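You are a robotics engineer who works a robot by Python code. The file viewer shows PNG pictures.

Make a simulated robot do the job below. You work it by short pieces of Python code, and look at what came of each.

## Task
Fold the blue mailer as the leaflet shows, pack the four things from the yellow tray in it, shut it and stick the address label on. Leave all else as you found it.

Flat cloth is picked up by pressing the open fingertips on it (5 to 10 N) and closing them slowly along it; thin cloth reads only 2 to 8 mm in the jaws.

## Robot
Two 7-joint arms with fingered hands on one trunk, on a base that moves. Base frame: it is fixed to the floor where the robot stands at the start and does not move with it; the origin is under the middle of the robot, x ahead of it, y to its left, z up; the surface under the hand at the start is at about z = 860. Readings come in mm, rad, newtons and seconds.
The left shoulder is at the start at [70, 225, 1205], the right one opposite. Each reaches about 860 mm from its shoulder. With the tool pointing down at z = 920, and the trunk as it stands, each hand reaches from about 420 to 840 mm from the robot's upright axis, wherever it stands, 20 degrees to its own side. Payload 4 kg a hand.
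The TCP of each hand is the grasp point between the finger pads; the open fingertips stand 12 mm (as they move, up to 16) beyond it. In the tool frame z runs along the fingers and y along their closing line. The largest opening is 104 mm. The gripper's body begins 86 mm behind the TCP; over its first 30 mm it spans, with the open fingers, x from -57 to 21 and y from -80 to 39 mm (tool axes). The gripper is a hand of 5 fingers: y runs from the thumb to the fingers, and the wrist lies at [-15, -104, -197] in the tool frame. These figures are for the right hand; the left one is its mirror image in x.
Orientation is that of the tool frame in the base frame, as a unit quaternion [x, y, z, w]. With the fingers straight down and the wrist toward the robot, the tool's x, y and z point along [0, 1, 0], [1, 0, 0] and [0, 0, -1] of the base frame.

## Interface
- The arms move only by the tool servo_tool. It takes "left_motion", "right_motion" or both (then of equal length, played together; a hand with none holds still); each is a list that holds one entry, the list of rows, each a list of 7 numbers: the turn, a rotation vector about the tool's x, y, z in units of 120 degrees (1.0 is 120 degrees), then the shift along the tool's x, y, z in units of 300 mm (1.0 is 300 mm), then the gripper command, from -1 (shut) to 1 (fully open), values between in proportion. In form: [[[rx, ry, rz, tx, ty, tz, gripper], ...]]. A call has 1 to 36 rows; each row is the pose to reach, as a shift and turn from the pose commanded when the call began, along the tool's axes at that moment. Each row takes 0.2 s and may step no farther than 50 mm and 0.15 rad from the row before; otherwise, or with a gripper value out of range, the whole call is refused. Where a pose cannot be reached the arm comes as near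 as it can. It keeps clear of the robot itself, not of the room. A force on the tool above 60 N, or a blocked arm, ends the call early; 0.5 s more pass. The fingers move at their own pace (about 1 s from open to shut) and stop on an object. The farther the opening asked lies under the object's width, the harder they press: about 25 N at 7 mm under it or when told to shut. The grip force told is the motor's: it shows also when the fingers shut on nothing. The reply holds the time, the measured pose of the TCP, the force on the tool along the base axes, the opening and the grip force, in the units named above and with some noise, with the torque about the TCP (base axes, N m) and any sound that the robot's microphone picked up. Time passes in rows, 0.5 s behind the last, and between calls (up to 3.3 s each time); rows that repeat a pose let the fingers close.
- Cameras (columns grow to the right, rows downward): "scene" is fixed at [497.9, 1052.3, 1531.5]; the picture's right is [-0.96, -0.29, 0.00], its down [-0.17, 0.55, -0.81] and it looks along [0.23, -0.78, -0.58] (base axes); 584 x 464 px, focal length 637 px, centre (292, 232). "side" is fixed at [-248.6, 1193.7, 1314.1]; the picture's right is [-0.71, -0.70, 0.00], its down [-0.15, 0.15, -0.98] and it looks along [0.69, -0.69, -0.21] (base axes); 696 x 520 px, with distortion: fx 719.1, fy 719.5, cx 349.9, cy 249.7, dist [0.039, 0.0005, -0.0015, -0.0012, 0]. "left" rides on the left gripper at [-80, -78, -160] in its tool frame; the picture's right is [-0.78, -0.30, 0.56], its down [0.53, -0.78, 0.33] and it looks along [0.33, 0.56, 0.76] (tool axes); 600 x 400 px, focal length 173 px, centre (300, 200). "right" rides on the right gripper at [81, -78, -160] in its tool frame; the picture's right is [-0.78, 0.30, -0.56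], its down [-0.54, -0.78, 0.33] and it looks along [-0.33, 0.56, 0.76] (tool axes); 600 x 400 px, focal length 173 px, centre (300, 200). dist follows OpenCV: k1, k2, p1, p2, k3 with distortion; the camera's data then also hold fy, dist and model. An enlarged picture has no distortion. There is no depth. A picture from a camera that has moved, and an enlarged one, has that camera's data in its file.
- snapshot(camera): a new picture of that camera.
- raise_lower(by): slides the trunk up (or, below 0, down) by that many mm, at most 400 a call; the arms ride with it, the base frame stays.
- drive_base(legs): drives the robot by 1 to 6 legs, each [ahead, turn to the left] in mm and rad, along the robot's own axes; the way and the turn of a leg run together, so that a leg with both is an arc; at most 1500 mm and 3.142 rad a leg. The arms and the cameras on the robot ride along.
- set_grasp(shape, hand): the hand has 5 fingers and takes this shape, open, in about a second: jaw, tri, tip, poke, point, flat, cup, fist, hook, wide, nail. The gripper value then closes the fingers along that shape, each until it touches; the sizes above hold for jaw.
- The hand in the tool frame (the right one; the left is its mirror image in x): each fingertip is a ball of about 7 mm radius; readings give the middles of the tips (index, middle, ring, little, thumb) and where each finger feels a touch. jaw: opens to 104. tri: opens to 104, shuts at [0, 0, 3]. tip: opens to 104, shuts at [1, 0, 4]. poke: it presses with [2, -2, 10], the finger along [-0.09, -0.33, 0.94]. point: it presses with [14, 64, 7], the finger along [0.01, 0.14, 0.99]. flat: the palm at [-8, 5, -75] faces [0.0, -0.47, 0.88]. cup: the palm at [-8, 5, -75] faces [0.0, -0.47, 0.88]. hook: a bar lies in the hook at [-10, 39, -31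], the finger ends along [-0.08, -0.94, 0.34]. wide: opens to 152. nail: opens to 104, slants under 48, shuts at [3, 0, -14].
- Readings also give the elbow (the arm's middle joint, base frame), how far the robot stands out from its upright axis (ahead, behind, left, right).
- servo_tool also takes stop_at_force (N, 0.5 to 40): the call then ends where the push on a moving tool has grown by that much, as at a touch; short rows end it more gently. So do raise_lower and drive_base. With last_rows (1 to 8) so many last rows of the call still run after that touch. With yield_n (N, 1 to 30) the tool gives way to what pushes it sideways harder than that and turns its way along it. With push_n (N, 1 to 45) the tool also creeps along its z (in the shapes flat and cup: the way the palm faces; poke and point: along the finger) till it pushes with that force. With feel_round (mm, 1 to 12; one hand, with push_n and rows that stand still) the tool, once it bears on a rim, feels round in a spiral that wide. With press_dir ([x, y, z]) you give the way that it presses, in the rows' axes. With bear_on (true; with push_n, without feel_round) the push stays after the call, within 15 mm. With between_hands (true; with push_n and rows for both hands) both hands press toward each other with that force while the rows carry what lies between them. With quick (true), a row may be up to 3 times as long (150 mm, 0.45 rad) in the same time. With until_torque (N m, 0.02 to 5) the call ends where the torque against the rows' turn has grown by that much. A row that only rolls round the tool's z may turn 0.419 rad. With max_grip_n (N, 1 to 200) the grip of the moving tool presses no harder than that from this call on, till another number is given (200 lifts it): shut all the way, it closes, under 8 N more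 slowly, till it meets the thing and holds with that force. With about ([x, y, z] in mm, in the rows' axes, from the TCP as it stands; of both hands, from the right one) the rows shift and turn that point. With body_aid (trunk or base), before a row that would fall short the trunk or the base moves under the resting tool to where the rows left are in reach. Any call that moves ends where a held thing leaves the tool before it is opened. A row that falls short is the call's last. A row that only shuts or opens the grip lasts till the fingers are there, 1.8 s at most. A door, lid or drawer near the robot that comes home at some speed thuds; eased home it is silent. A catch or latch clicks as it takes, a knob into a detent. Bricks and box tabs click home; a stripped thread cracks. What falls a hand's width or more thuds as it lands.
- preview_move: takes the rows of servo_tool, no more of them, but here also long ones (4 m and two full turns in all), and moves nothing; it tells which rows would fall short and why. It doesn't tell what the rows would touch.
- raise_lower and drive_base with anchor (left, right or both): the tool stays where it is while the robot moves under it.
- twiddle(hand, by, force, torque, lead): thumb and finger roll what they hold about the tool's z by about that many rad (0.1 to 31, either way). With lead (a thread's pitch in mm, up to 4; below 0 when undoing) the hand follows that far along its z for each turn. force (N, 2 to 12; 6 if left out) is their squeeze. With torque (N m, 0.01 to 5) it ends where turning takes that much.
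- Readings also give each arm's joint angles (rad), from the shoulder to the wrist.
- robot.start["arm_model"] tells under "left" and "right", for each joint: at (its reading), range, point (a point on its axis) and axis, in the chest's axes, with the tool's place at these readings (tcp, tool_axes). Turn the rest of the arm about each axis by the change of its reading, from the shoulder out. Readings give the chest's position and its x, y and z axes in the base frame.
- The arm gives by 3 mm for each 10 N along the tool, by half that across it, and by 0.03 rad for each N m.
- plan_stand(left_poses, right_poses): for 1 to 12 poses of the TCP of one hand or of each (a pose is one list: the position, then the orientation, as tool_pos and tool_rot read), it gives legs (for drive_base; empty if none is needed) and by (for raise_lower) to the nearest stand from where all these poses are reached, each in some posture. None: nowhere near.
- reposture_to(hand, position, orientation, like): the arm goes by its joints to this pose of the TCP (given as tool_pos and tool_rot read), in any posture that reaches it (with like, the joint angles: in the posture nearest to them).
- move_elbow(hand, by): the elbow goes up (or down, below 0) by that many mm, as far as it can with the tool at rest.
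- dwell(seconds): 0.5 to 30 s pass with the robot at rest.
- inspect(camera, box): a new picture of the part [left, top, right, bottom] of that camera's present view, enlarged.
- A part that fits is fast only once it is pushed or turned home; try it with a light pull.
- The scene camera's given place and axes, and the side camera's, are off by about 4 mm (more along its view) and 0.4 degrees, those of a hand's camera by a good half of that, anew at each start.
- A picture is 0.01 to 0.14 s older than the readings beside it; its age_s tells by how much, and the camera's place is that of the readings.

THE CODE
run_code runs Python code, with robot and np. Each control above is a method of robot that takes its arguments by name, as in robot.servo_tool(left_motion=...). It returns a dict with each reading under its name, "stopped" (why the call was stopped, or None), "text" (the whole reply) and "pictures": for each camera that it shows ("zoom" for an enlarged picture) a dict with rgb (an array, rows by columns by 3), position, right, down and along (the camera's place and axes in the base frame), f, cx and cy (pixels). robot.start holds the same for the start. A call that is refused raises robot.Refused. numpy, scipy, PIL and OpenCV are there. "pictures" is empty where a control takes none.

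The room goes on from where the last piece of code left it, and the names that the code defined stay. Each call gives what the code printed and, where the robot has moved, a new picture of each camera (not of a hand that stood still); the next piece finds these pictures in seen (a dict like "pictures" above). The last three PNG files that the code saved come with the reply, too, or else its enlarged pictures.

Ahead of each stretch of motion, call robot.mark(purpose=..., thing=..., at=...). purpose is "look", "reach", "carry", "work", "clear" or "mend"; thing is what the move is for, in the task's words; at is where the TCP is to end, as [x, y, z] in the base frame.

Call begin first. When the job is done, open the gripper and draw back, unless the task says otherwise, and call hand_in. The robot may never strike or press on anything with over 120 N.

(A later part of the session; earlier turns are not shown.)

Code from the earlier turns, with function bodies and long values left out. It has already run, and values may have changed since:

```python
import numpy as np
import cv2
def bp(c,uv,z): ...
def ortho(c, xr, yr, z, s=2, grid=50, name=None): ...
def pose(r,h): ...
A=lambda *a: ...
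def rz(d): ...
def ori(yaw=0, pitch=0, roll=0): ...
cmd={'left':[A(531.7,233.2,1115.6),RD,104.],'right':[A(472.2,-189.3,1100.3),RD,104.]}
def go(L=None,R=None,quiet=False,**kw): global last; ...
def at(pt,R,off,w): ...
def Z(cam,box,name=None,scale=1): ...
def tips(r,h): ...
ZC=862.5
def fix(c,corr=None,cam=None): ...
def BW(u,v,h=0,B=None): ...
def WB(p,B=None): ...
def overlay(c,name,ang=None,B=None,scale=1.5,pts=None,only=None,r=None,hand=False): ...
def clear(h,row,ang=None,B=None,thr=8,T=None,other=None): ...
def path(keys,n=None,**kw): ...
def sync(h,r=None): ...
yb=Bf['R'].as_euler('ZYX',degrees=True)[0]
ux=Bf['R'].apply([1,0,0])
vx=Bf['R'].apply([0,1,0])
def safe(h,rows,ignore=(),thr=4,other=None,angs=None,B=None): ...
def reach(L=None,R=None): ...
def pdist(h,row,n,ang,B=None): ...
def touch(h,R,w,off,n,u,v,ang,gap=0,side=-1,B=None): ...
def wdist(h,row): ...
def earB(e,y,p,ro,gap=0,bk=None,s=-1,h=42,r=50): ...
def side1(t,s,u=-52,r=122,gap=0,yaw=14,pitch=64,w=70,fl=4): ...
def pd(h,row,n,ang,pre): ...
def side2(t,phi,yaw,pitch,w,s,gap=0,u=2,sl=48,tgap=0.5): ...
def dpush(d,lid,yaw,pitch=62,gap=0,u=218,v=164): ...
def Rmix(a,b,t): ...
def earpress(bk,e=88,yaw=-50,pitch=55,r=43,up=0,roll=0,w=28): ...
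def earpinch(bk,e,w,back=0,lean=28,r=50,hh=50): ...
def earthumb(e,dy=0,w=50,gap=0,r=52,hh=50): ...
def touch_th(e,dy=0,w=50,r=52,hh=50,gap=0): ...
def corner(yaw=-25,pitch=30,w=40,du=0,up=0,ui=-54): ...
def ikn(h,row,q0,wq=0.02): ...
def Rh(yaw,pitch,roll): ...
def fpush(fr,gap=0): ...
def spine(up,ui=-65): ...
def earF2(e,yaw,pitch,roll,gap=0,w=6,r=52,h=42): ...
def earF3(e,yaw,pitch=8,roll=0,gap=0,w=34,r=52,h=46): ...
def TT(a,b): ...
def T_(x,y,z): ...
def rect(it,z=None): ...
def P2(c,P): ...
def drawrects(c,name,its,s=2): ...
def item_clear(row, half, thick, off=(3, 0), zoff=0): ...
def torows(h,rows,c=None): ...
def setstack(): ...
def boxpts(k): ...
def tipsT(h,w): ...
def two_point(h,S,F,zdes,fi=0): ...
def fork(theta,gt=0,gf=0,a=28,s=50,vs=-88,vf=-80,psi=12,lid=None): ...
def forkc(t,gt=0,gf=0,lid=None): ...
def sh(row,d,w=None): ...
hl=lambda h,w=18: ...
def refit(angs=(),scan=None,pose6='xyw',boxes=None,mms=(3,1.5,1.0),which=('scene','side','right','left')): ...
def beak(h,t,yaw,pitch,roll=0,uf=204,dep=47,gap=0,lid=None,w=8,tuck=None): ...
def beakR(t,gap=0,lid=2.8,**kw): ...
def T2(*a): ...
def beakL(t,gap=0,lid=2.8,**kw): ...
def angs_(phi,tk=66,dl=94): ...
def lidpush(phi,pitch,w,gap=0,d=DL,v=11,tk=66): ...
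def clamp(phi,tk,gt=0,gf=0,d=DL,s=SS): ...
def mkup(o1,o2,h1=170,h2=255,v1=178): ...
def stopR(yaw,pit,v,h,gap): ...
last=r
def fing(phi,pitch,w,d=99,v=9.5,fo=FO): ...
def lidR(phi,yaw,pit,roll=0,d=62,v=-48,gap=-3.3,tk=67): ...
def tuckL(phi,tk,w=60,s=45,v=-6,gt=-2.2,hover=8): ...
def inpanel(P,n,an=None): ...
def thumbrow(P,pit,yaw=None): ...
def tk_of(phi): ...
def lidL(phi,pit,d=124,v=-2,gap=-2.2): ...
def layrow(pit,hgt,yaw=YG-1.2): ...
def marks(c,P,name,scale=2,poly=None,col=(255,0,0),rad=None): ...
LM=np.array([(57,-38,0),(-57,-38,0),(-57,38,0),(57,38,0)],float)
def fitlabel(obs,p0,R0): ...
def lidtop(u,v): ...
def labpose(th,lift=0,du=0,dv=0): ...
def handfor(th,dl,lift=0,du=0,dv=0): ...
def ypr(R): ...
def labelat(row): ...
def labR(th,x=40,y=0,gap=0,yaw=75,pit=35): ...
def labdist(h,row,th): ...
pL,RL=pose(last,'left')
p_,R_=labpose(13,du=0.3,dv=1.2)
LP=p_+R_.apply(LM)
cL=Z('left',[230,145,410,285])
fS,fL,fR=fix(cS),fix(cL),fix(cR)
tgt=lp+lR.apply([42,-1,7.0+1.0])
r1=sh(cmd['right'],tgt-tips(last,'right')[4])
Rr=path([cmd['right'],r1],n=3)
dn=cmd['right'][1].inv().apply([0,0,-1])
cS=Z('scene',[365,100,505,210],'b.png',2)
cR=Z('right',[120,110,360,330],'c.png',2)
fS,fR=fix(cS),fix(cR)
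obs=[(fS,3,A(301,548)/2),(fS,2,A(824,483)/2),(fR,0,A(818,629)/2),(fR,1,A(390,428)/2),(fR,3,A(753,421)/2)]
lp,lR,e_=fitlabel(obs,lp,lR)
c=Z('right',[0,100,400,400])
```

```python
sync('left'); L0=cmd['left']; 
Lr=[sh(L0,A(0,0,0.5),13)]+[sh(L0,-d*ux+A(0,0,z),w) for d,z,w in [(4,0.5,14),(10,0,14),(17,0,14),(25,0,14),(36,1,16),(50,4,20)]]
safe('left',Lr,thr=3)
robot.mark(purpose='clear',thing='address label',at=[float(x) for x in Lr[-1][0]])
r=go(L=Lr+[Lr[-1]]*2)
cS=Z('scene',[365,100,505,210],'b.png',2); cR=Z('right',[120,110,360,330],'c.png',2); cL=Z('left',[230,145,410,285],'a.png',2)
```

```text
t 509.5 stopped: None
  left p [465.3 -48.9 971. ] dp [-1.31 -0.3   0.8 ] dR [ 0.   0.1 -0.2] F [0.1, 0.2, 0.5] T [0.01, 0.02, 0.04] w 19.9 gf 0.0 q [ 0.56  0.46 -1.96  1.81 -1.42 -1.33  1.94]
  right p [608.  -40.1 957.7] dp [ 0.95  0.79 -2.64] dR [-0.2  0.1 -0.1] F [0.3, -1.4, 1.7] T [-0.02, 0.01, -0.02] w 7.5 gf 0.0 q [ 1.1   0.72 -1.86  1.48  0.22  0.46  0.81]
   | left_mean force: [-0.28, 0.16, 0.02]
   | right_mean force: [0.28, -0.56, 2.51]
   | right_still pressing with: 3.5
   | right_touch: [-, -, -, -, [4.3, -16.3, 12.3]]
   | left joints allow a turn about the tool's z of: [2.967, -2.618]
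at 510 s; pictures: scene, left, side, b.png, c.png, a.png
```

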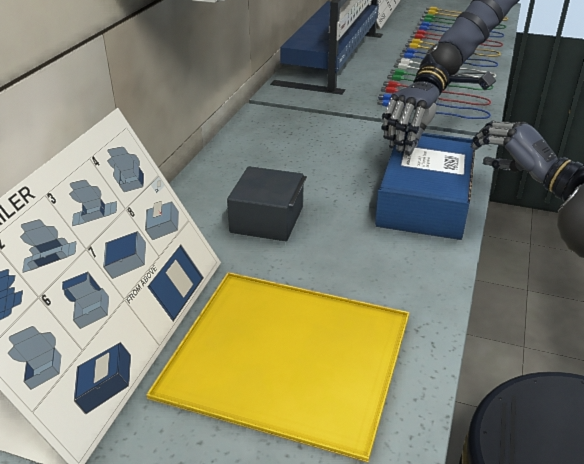

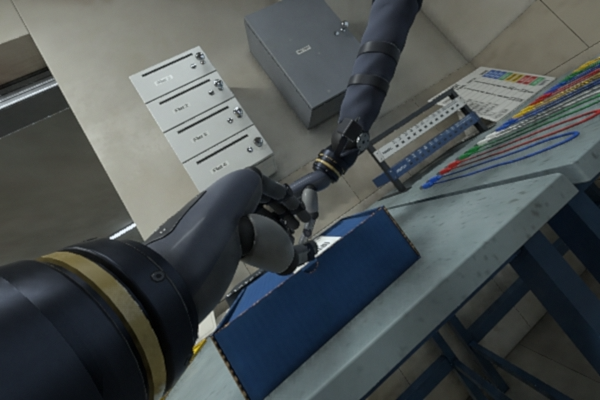

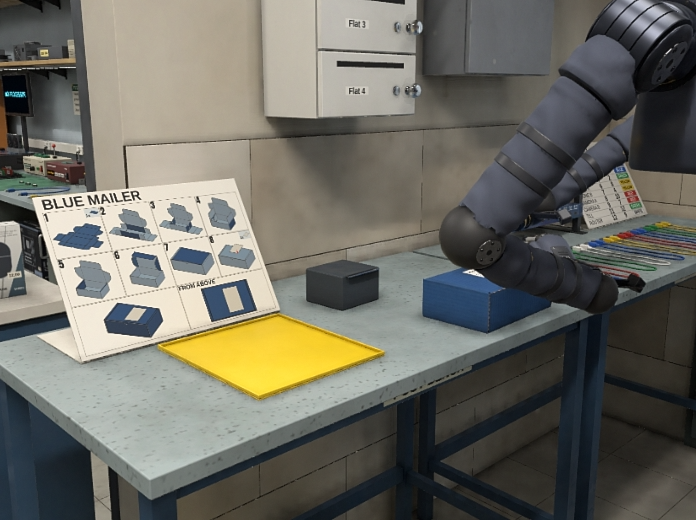

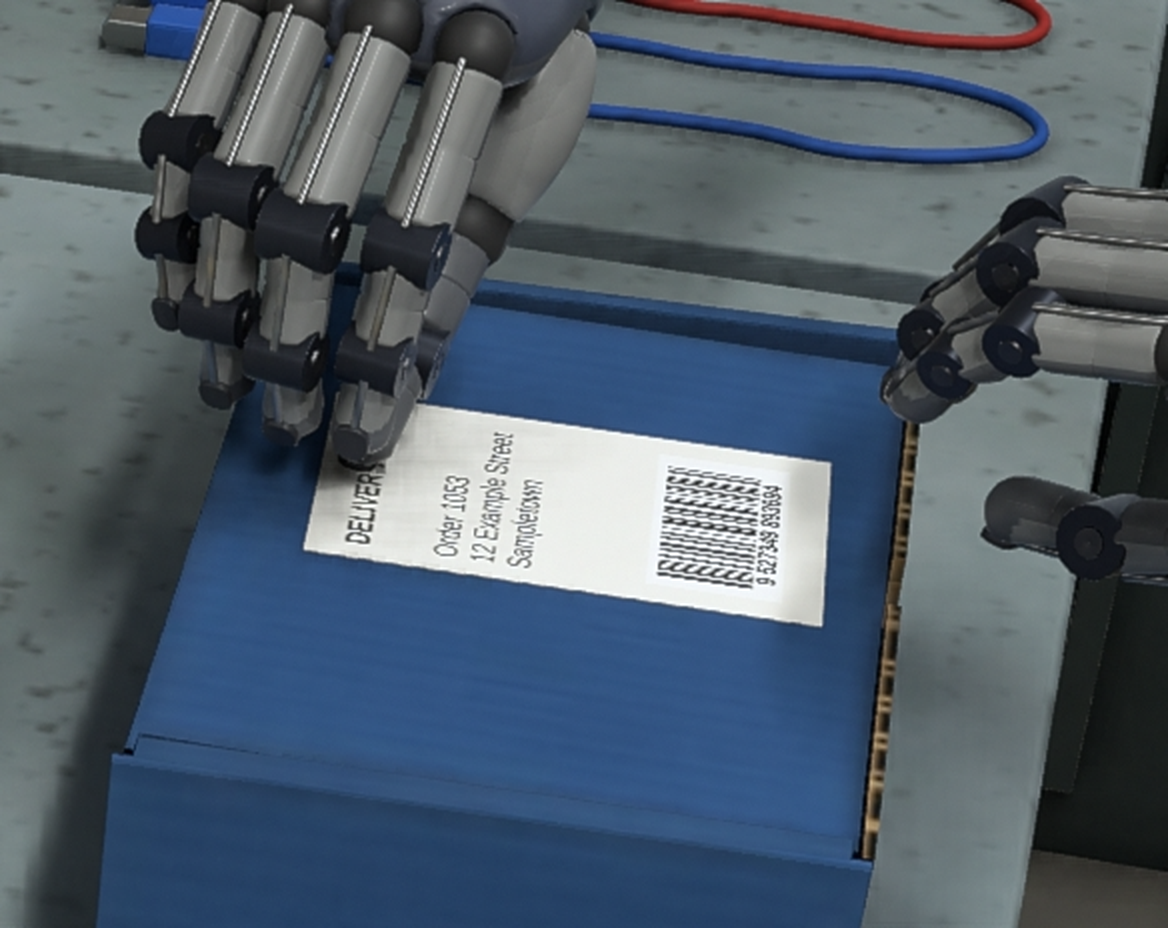

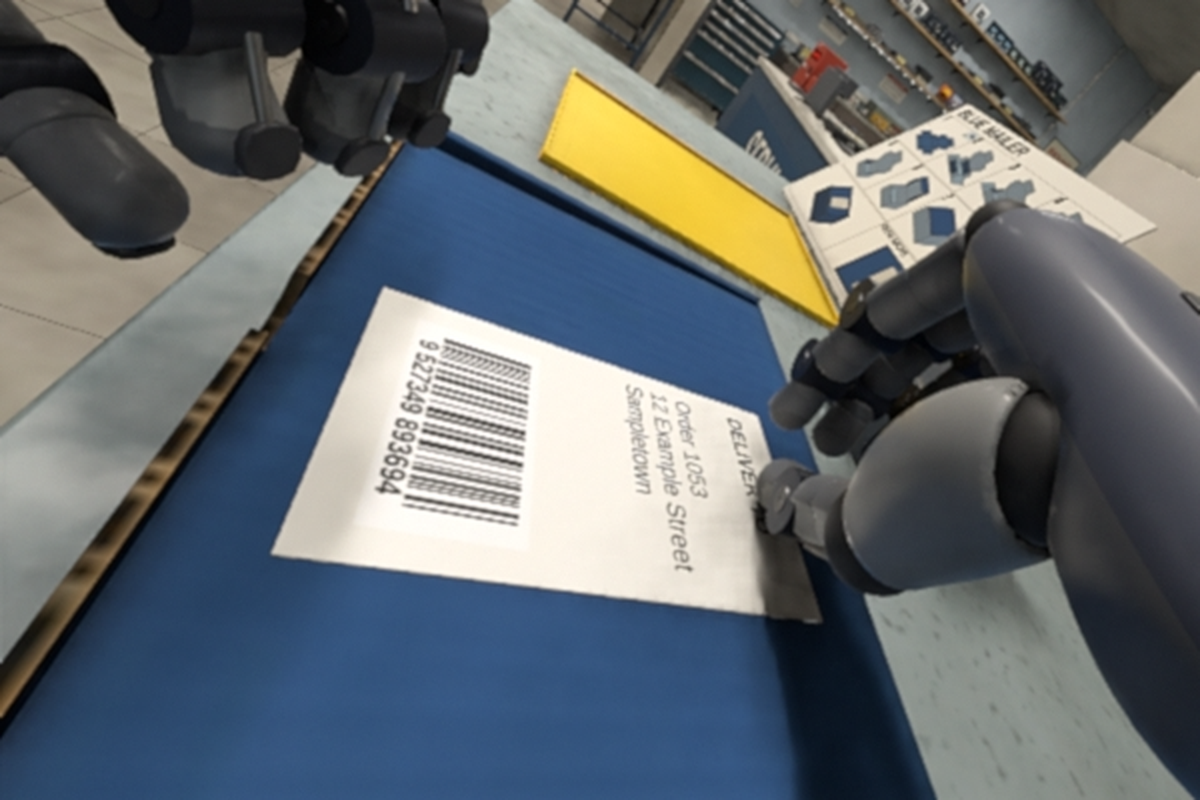

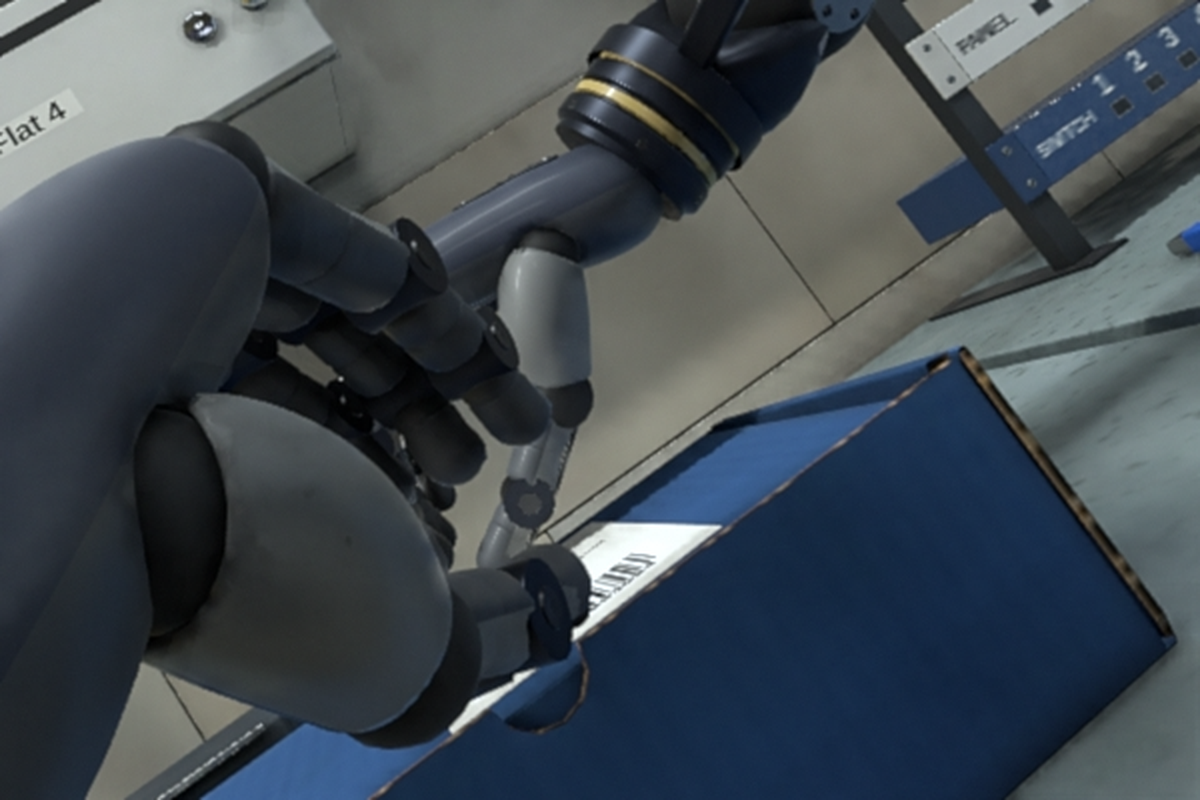

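```python
fS,fR=fix(cS),fix(cR)
obs=[(fS,3,A(303,549)/2),(fS,2,A(821,626)/2),(fS,1,A(831,463)/2),(fR,0,A(821,622)/2),(fR,1,A(271,555)/2),(fR,2,A(385,287)/2),(fR,3,A(756,414)/2)]
lp,lR,e_=fitlabel(obs,BW(0,-18,77),rz(3))
print(lp,lR.as_euler('ZYX',degrees=True),e_); print(np.array([WB(p) for p in lp+lR.apply(LM)]).round(1), WB(lp))
# same camera, box corners
for uv,h_,n_ in [((303,549),78.5,'lab FL'),((821,626),73,'lab NL'),((831,463),73,'lab NR'),((112,754),79,'box BL'),((872,862),77,'box FL')]:
    print(n_,WB(bp(fS,A(*uv)/2,ZC+h_)).round(1))
I=ortho(fS,(460,660),(-175,110),ZC+76.5,s=3,grid=0); I.save('a.png')
```

```text
[557.22 -48.7  938.8 ] [ 2.91 -2.47  0.12] [-0.3 -1.3 -0.1 -0.4  0.1 -0.1 -1.4 -0.8  0.5 -0.2 -0.   1.  -0.7  0.5]
[[ 54.7 -53.   78.7]
 [-59.1 -56.1  73.8]
 [-61.2  19.9  73.9]
 [ 52.7  22.9  78.8]] [ -3.22 -16.56  76.3 ]
lab FL [52.  25.  78.5]
lab NL [-61.3  19.   73. ]
lab NR [-59.1 -57.2  73. ]
box BL [ 78.7 123.   79. ]
box FL [-76.8 120.   77. ]
at 510 s; pictures: a.png
```

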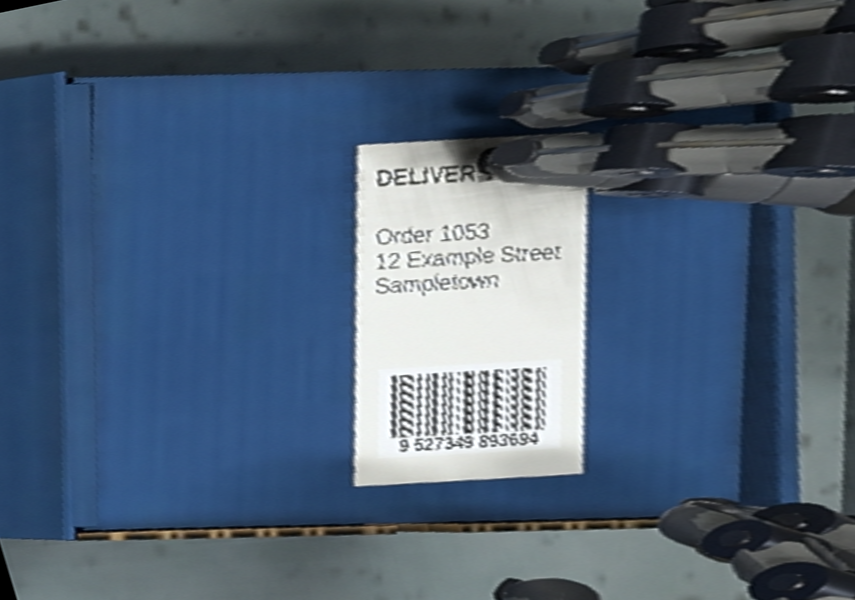

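```python
cS0=cS
p_,R_=pose(last,'right'); cmd['right']=[p_+A(0,0,-1.0),R_,8]
d=4.2*ux-3.0*vx
Rr=[sh(cmd['right'],d*t) for t in (0.25,0.5,0.75,1,1)]
robot.mark(purpose='work',thing='address label',at=[float(x) for x in Rr[-1][0]])
r=go(R=Rr,push_n=3.5,press_dir=[float(x) for x in dn])
cS=Z('scene',[365,100,505,210],'b.png',2)
def shift(a,b,box):
    x0,y0,x1,y1=[v//2 for v in box]
    g=lambda c:cv2.cvtColor(np.ascontiguousarray(c['rgb']),cv2.COLOR_RGB2GRAY).astype(np.float32)
    T=g(a)[y0:y1,x0:x1]; M=cv2.matchTemplate(g(b)[y0-12:y1+12,x0-12:x1+12],T,cv2.TM_CCOEFF_NORMED); j,i=np.unravel_index(M.argmax(),M.shape)
    sx=(M[j,i+1]-M[j,i-1])/(2*(2*M[j,i]-M[j,i+1]-M[j,i-1])); sy=(M[j+1,i]-M[j-1,i])/(2*(2*M[j,i]-M[j+1,i]-M[j-1,i]))
    return round(float(i-12+sx),1),round(float(j-12+sy),1),round(float(M.max()),2)
for n_,b_ in [('label FL',(270,510,350,590)),('label NL',(780,590,860,660)),('box BL',(80,710,170,800)),('box FL',(830,820,910,900))]: print(n_,shift(cS0,cS,b_))
```

```text
t 510.9 stopped: None
  left p [464.8 -48.9 971.3] dp [-1.81 -0.3   1.1 ] dR [ 0.   0.1 -0.2] F [0.3, -0.4, -0.2] T [0.01, 0.02, -0.02] w 19.9 gf 0.1 q [ 0.56  0.46 -1.96  1.81 -1.42 -1.33  1.94]
  right p [611.6 -43.9 956.8] dp [-0.33 -0.36  1.14] dR [-0.   0.1  0. ] F [-1.7, -0.2, 4.4] T [0.0, 0.06, 0.02] w 5.9 gf 0.0 q [ 1.1   0.71 -1.87  1.46  0.22  0.48  0.81]
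   | right_touch: [-, -, -, -, [4.0, -13.8, 11.8]]
   | right joints allow a turn about the tool's z of: [2.793, -4.363]
label FL (-0.1, 0.0, 1.0)
label NL (-0.0, -0.1, 1.0)
box BL (0.0, 0.0, 1.0)
box FL (-0.0, 0.0, 1.0)
at 511 s; pictures: scene, right, side, b.png
```

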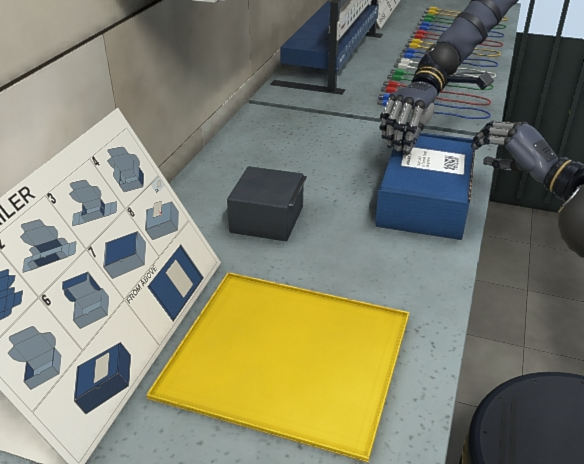

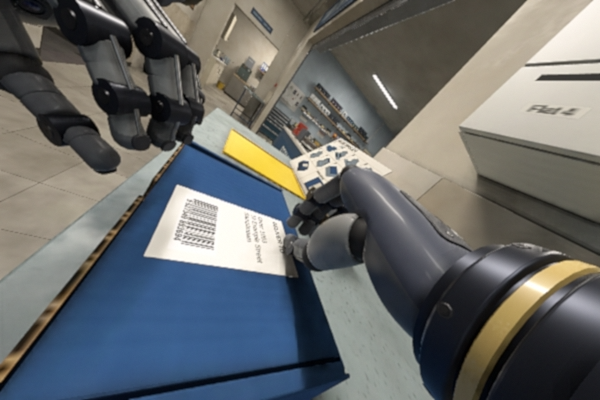

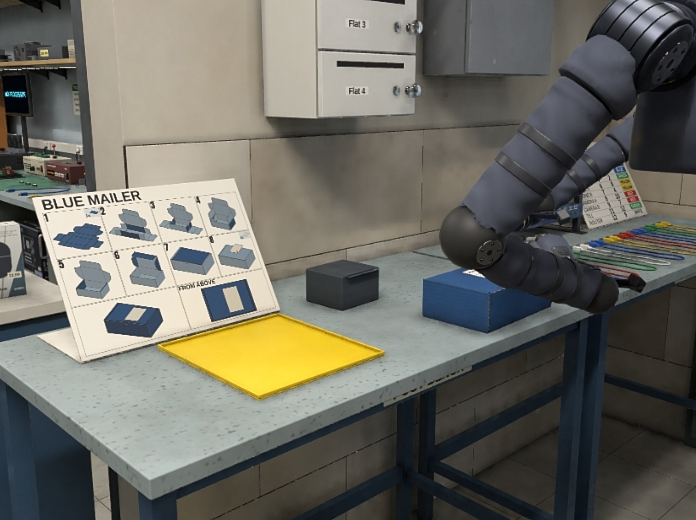

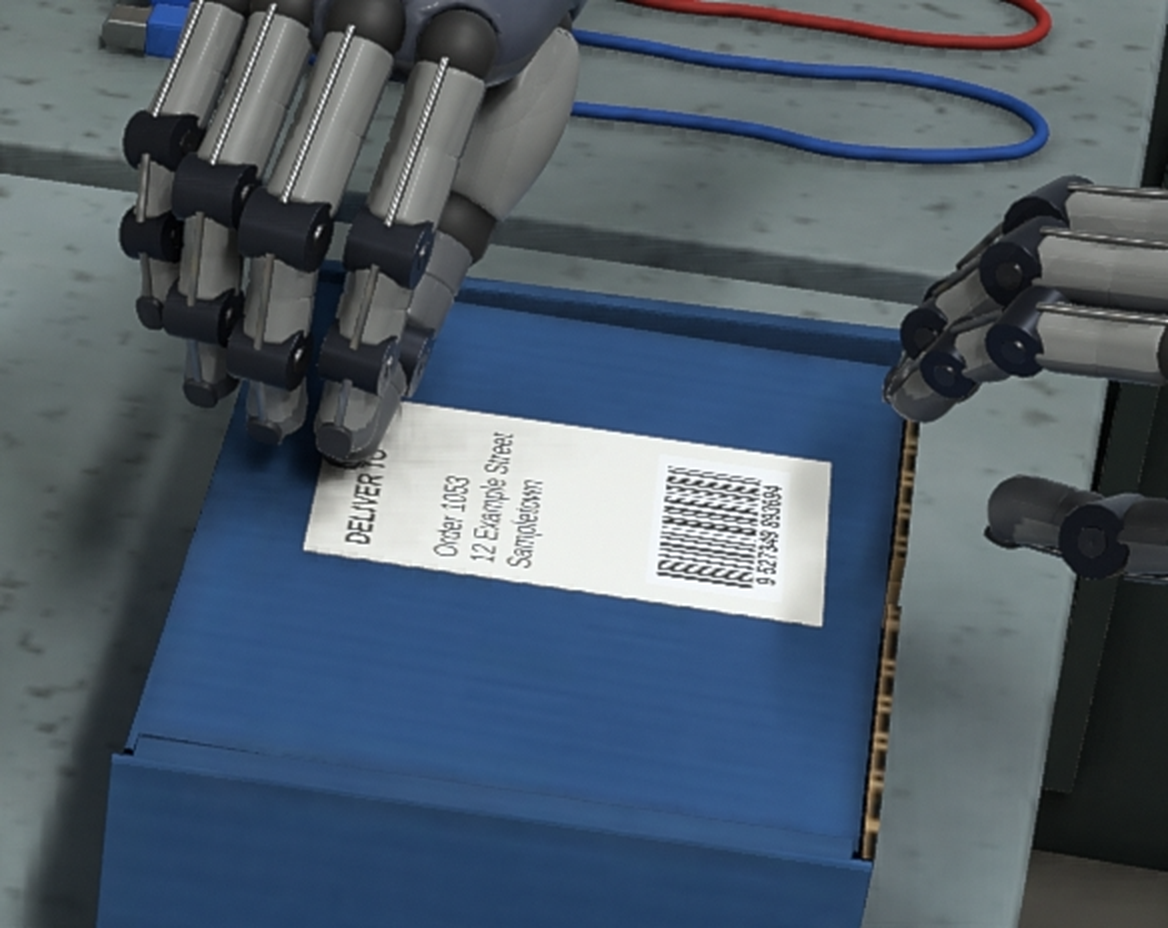

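```python
Rq=ori(yb+75,35); T8=tipsT('right',8)[4]
print(tips(last,'right')[4], lR.inv().apply(tips(last,'right')[4]-lp), (last['right_tool_pos']+Rq.apply(T8)).round(1))
zc=959.0+Rq.apply(T8)[2]   # thumb-ball height at first touch, label x=42
def dab(x,y,z):
    P=lp+lR.apply([x,y,0]); P[2]=zc+(x-42)*np.tan(np.radians(2.5))+z
    return list(at(P,Rq,T8,8))
pts=[(40,-23),(40,23),(0,0),(-41,23),(-41,-23)]
Rr=[sh(cmd['right'],A(0,0,8))]
for x,y in pts:
    Rr+=path([Rr[-1],dab(x,y,5)],n=2)+[dab(x,y,-1),dab(x,y,-5),dab(x,y,-7.5),dab(x,y,-7.5),dab(x,y,4)]
print(len(Rr))
sync('left'); L0=cmd['left']; L0[2]=20
Lend=[A(450,230,1075),ori(-12,25),152]
Lr=path([L0,[A(445,-20,1000),ori(-30,55),40],[A(440,110,1055),ori(-20,38),110],Lend],n=14)
Lp=Lr+[Lr[-1]]*(len(Rr)-len(Lr))
print(safe('left',Lp,thr=8,other=Rr),safe('right',Rr,ignore=('lid',),thr=4),reach(L=Lp,R=Rr))
```

```text
[608.73 -49.78 949.18] [51.78 -3.68  8.16] [609.7 -51.8 947.5]
36
left hand would fall short: row 9, 10, 11, 12, 13, 14, 15, 16, 17, 18, 19, 20, 21, 22, 23, 24, 25, 26, 27, 28, 29, 30, 31, 32, 33, 34, 35, 36 (row 9: joint 4 at its end (1 is at the shoulder); short by 24.0 mm and 0.052 rad; the last pose is in reach with the trunk moved by 50.0 mm; with body_aid the robot looks for a place from which the rows are in reach)
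True True False
at 511 s; pictures: scene, side
```

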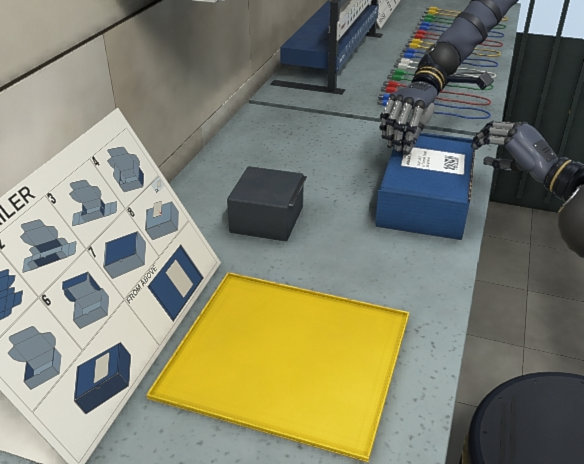

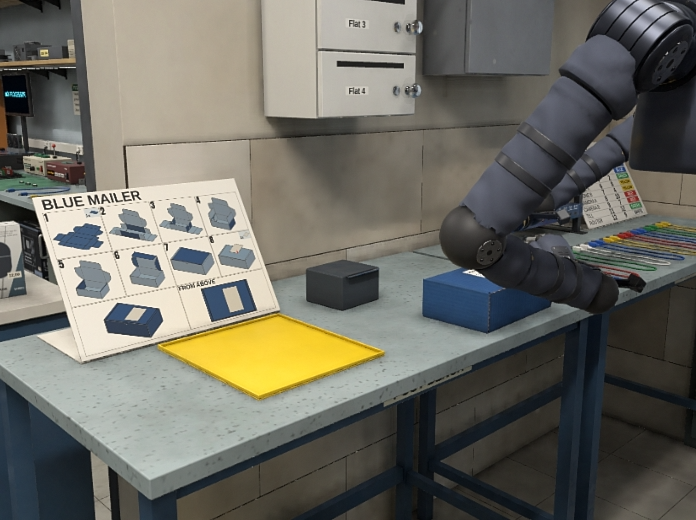

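```python
Lend=[A(490,225,1025),ori(-20,55),152]
Lr=path([L0,[A(450,-15,995),ori(-30,58),40],[A(460,110,1018),ori(-25,56),100],Lend],n=11)
# each press ends a call, so that its force is read
def dabrows(prev,x,y,deep=7.5): return path([prev,dab(x,y,5)],n=2)+[dab(x,y,-1),dab(x,y,-5),dab(x,y,-deep)]
R1=[sh(cmd['right'],A(0,0,8))]; R1+=dabrows(R1[-1],*pts[0])
R2=[dab(*pts[0],4)]; R2+=dabrows(R2[-1],*pts[1])
Lp=Lr+[Lr[-1]]
if safe('left',Lp,thr=8,other=R1+R2) and reach(L=Lp,R=R1+R2):
    robot.mark(purpose='work',thing='address label',at=[float(x) for x in R2[-1][0]])
    r=go(L=Lp[:6],R=R1)
    if r['right_force'][2]<13 and not r['stopped']: r=go(L=Lp[6:],R=R2)
    cS=Z('scene',[365,100,505,210],'b.png',2)
```

```text
t 513.3 stopped: None
  left p [ 460.6  103.4 1015.3] dp [ 1.81  3.32 -1.75] dR [ 0.3  0.1 -0.2] F [-0.2, -0.3, -0.3] T [-0.01, 0.02, -0.01] w 95.0 gf 0.1 q [ 0.63  0.94 -2.01  2.15 -1.48 -1.31  2.06]
  right p [600.4 -61.4 955.3] dp [0.17 0.32 3.89] dR [ 0.  -0.3  0. ] F [0.3, -1.6, 8.5] T [-0.07, 0.05, -0.01] w 6.6 gf 0.1 q [ 1.08  0.76 -1.86  1.49  0.21  0.5   0.79]
   | right_touch: [-, -, -, -, [3.1, -12.5, 12.2]]
   | left joints allow a turn about the tool's z of: [1.92, -3.316]
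   | right joints allow a turn about the tool's z of: [2.793, -4.189]
t 515.0 stopped: None
  left p [ 491.5  227.2 1024.4] dp [ 1.5  2.2 -0.6] dR [ 0.4 -0.  -0.3] F [0.5, 0.1, -0.5] T [0.01, 0.0, 0.02] w 151.8 gf 0.0 q [ 0.71  1.26 -2.01  2.13 -1.54 -1.24  2.36]
  right p [598.4 -16.2 954.7] dp [ 0.51 -0.42  3.29] dR [-0.1 -0.2  0.1] F [-0.5, -1.6, 5.5] T [-0.08, 0.06, -0.01] w 8.4 gf 0.0 q [ 1.06  0.68 -1.83  1.5   0.21  0.39  0.78]
   | right_touch: [-, -, -, -, [4.1, -10.4, 11.3]]
   | left joints allow a turn about the tool's z of: [1.396, -3.316]
   | right joints allow a turn about the tool's z of: [2.443, -4.363]
at 515 s; pictures: scene, right, left, side, b.png
```

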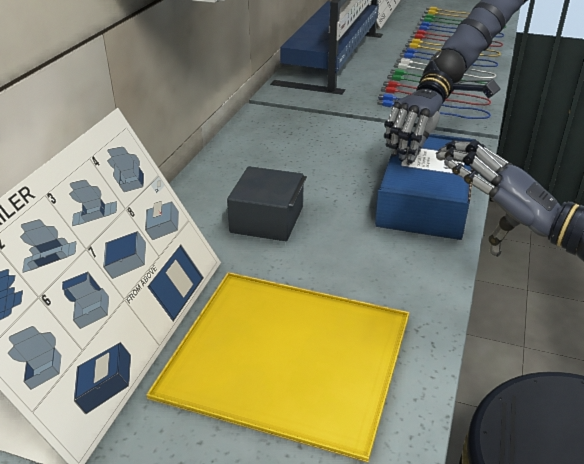

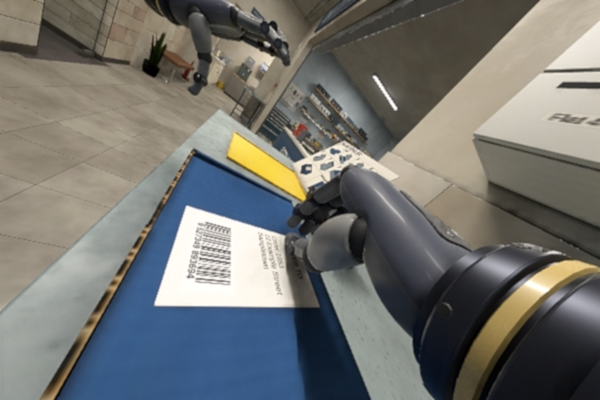

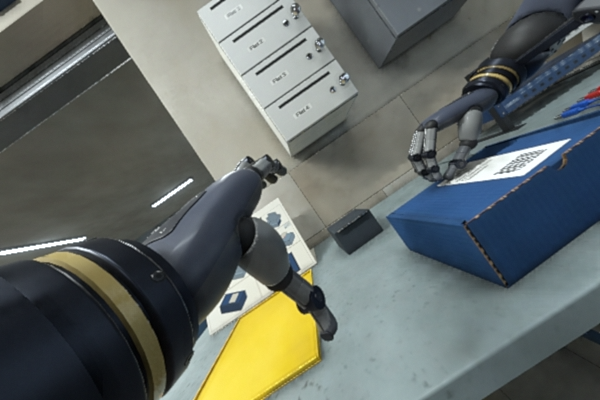

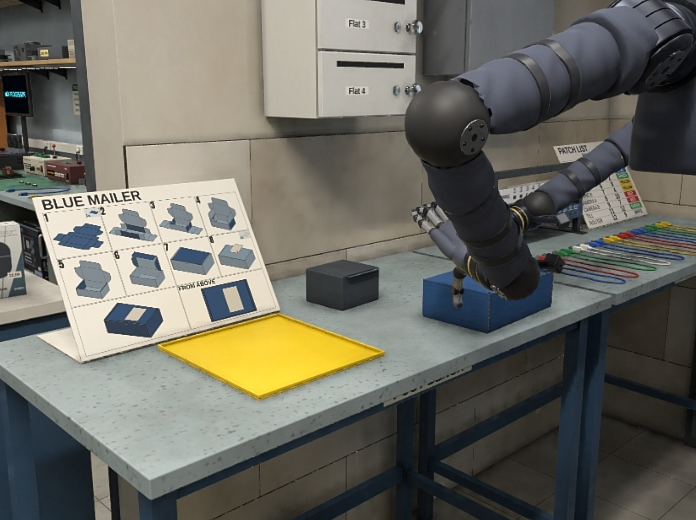

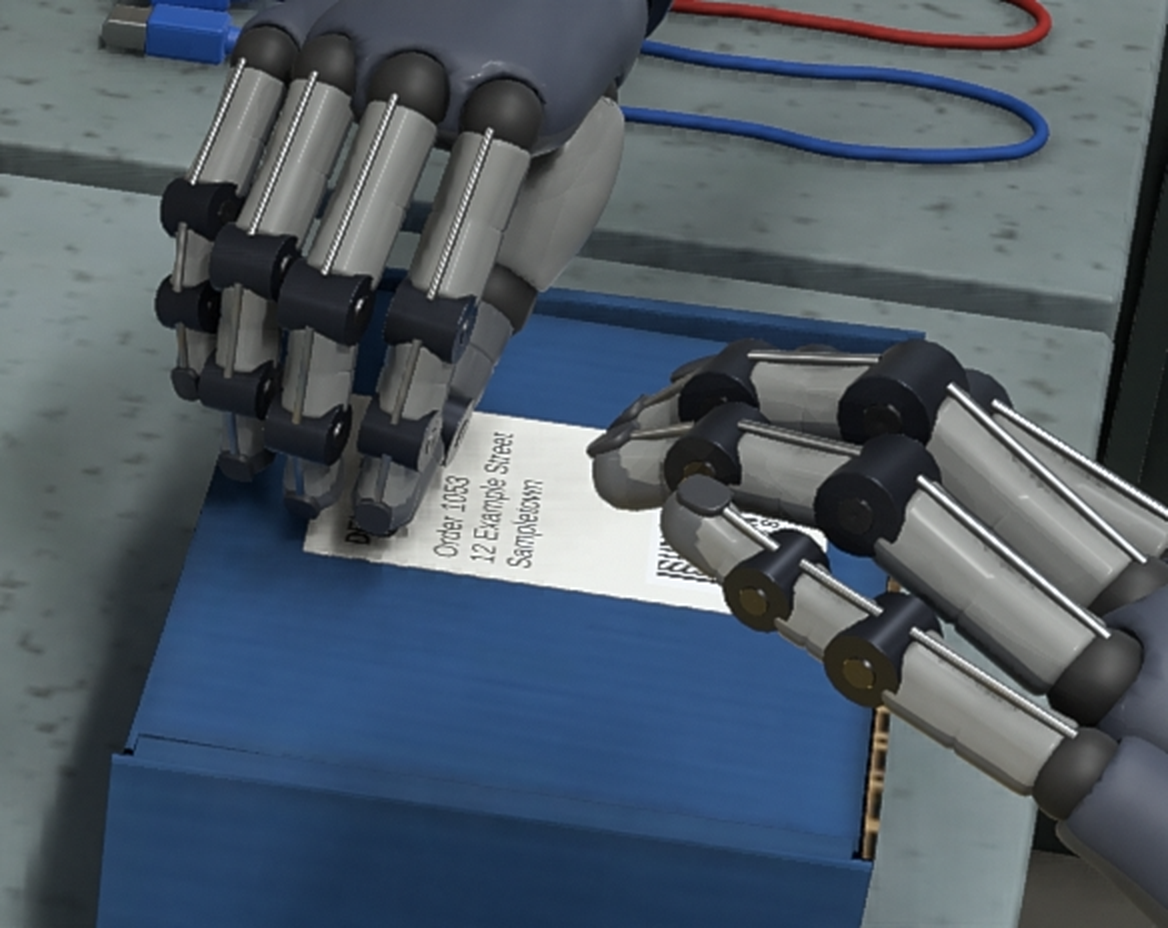

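```python
prev=pts[1]
robot.mark(purpose='work',thing='address label',at=[float(x) for x in dab(*pts[-1],-7.5)[0]])
for pt,deep in zip(pts[2:],(10.5,8.5,8)):
    Rr=[dab(*prev,4)]; Rr+=dabrows(Rr[-1],*pt,deep=deep)
    if not reach(R=Rr): break
    r=go(R=Rr,quiet=True); print(pt,r['stopped'],r['right_force'],r['right_tool_pos'],[l for l in r['text'].split('\n') if 'sound' in l or 'touch' in l])
    prev=pt
    if r['stopped']: break
cS=Z('scene',[365,100,505,210],'b.png',2); cL=Z('left',[370,90,600,300],'a.png',2)
```

```text
(0, 0) None [-1.9, -3.2, 8.3] [558.3, -42.6, 951.3] ['right_touch: [-, -, -, -, [4.6, -8.7, 11.5]]']
(-41, 23) None [-0.4, -1.9, 6.4] [517.7, -21.0, 952.2] ['right_touch: [-, -, -, -, [4.3, -10.5, 11.5]]']
(-41, -23) None [-1.0, -2.4, 7.3] [518.8, -66.2, 951.9] ['right_touch: [-, -, -, -, [3.6, -10.2, 11.4]]']
at 520 s; pictures: scene, right, side, b.png, a.png
```

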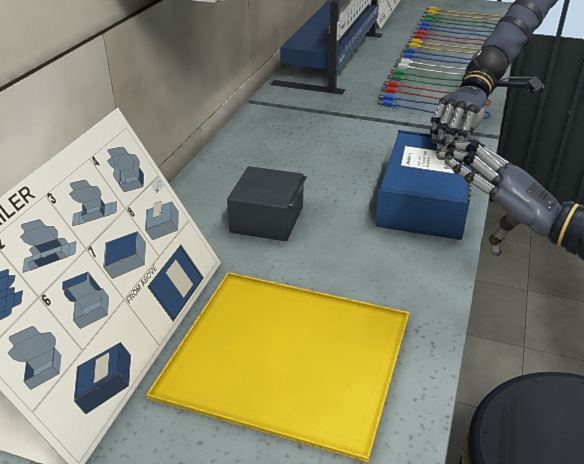

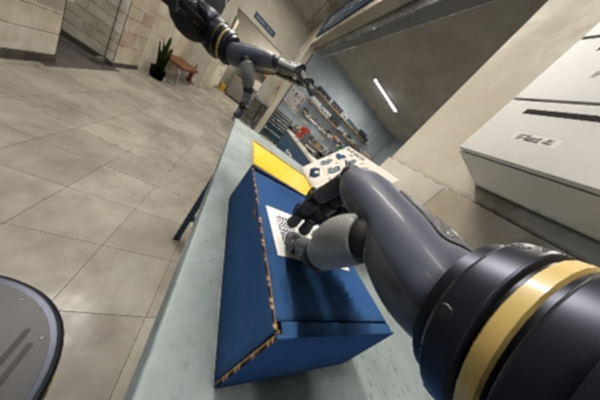

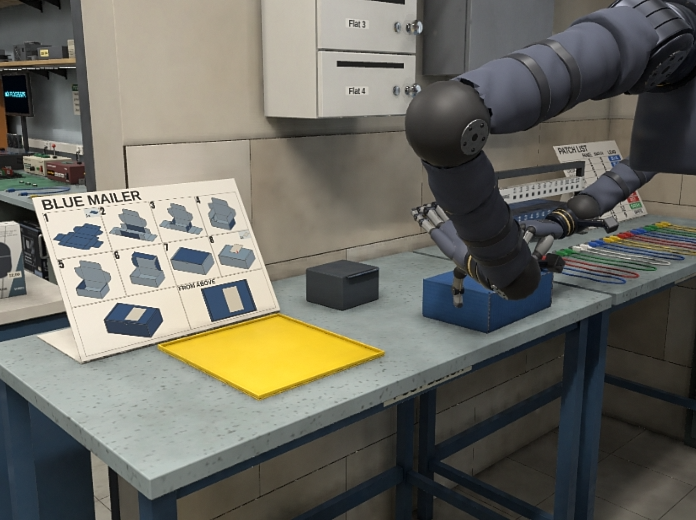

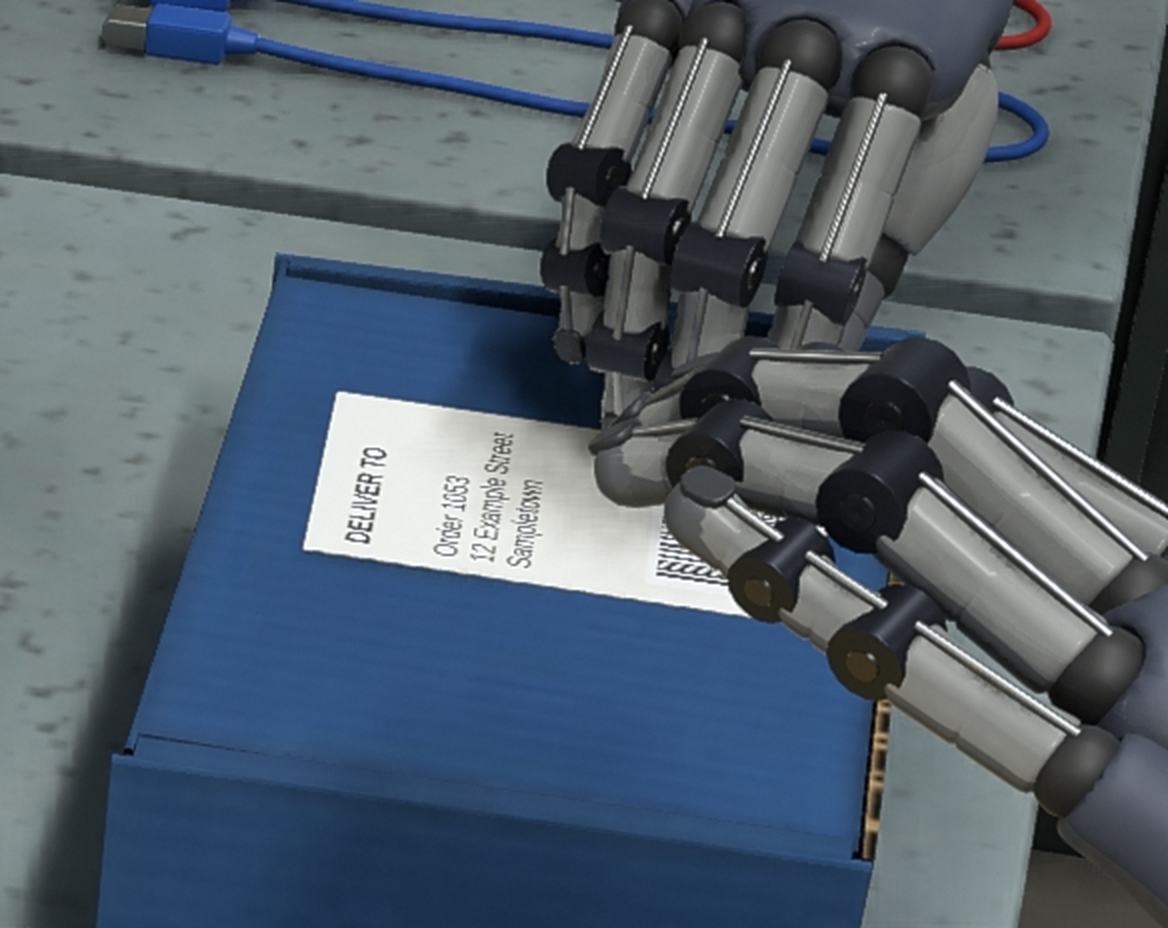

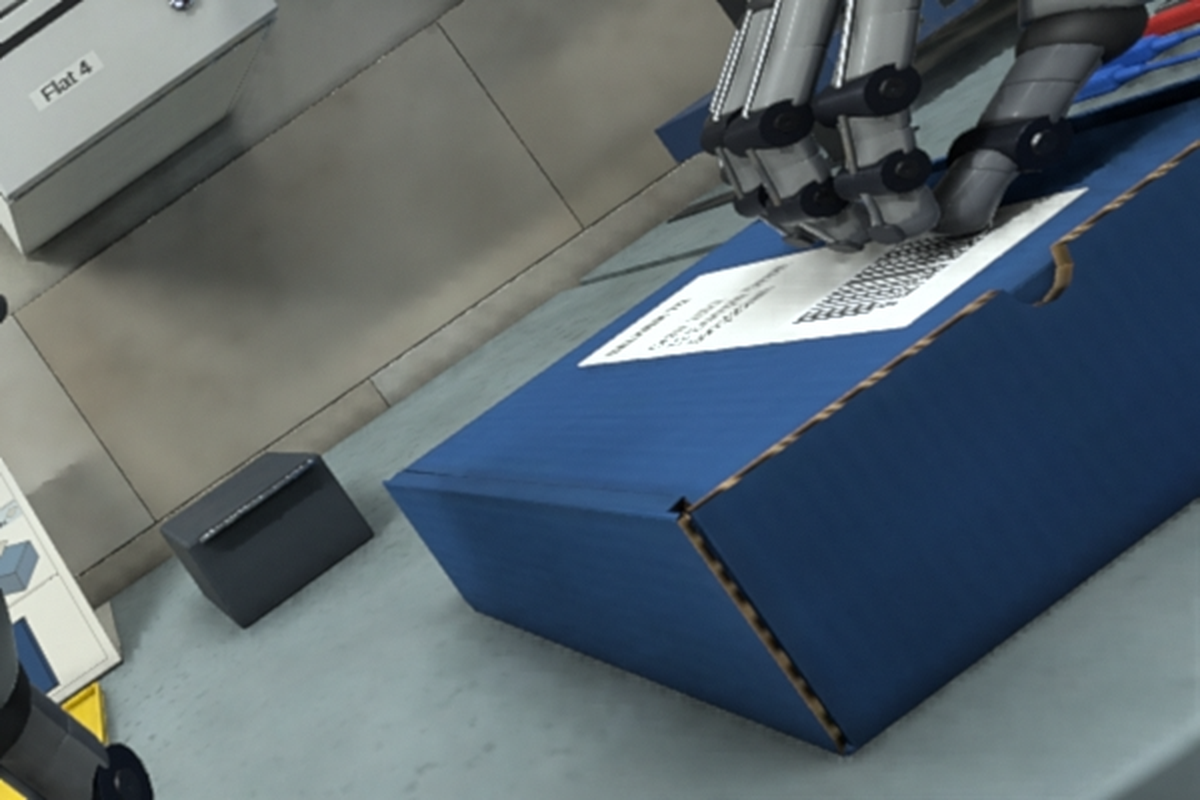

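```python
cS0=cS
R0=cmd['right']; d=10*ux-3*vx
Rr=[sh(R0,A(0,0,3.0))]+[sh(R0,A(0,0,3.0+0.4*t)+d*t) for t in (0.25,0.5,0.75,1,1)]
r=go(R=Rr)
cS=Z('scene',[365,100,505,210],'b.png',2)
for n_,b_ in [('label FL',(270,510,350,590)),('label FR',(300,360,380,430)),('box BL',(80,710,170,800)),('box FL',(830,820,910,900)),('box BR',(240,225,320,300))]: 
    try: print(n_,shift(cS0,cS,b_))
    except Exception as ex: print(n_,'moved far',ex)
```

```text
t 521.8 stopped: None
  left p [ 491.9  226.6 1024.2] dp [ 1.9  1.6 -0.8] dR [ 0.3 -0.2 -0.4] F [0.5, -0.4, -0.7] T [-0.04, 0.0, 0.01] w 151.8 gf 0.0 q [ 0.71  1.26 -2.01  2.13 -1.54 -1.24  2.36]
  right p [525.5 -67.7 954.9] dp [-3.97  0.88  4.12] dR [0.2 0.  0.2] F [-2.9, 1.6, 8.6] T [-0.02, 0.08, -0.03] w 6.4 gf 0.0 q [ 0.94  0.91 -1.78  1.74  0.18  0.38  0.69]
   | right_touch: [-, -, -, -, [5.2, -13.7, 11.7]]
   | right joints allow a turn about the tool's z of: [2.269, -4.189]
label FL (0.0, -0.0, 1.0)
label FR (-0.2, 0.0, 1.0)
box BL (-0.0, -0.0, 1.0)
box FL (-0.0, -0.0, 1.0)
box BR (-0.0, -0.0, 1.0)
at 522 s; pictures: scene, right, side, b.png
```

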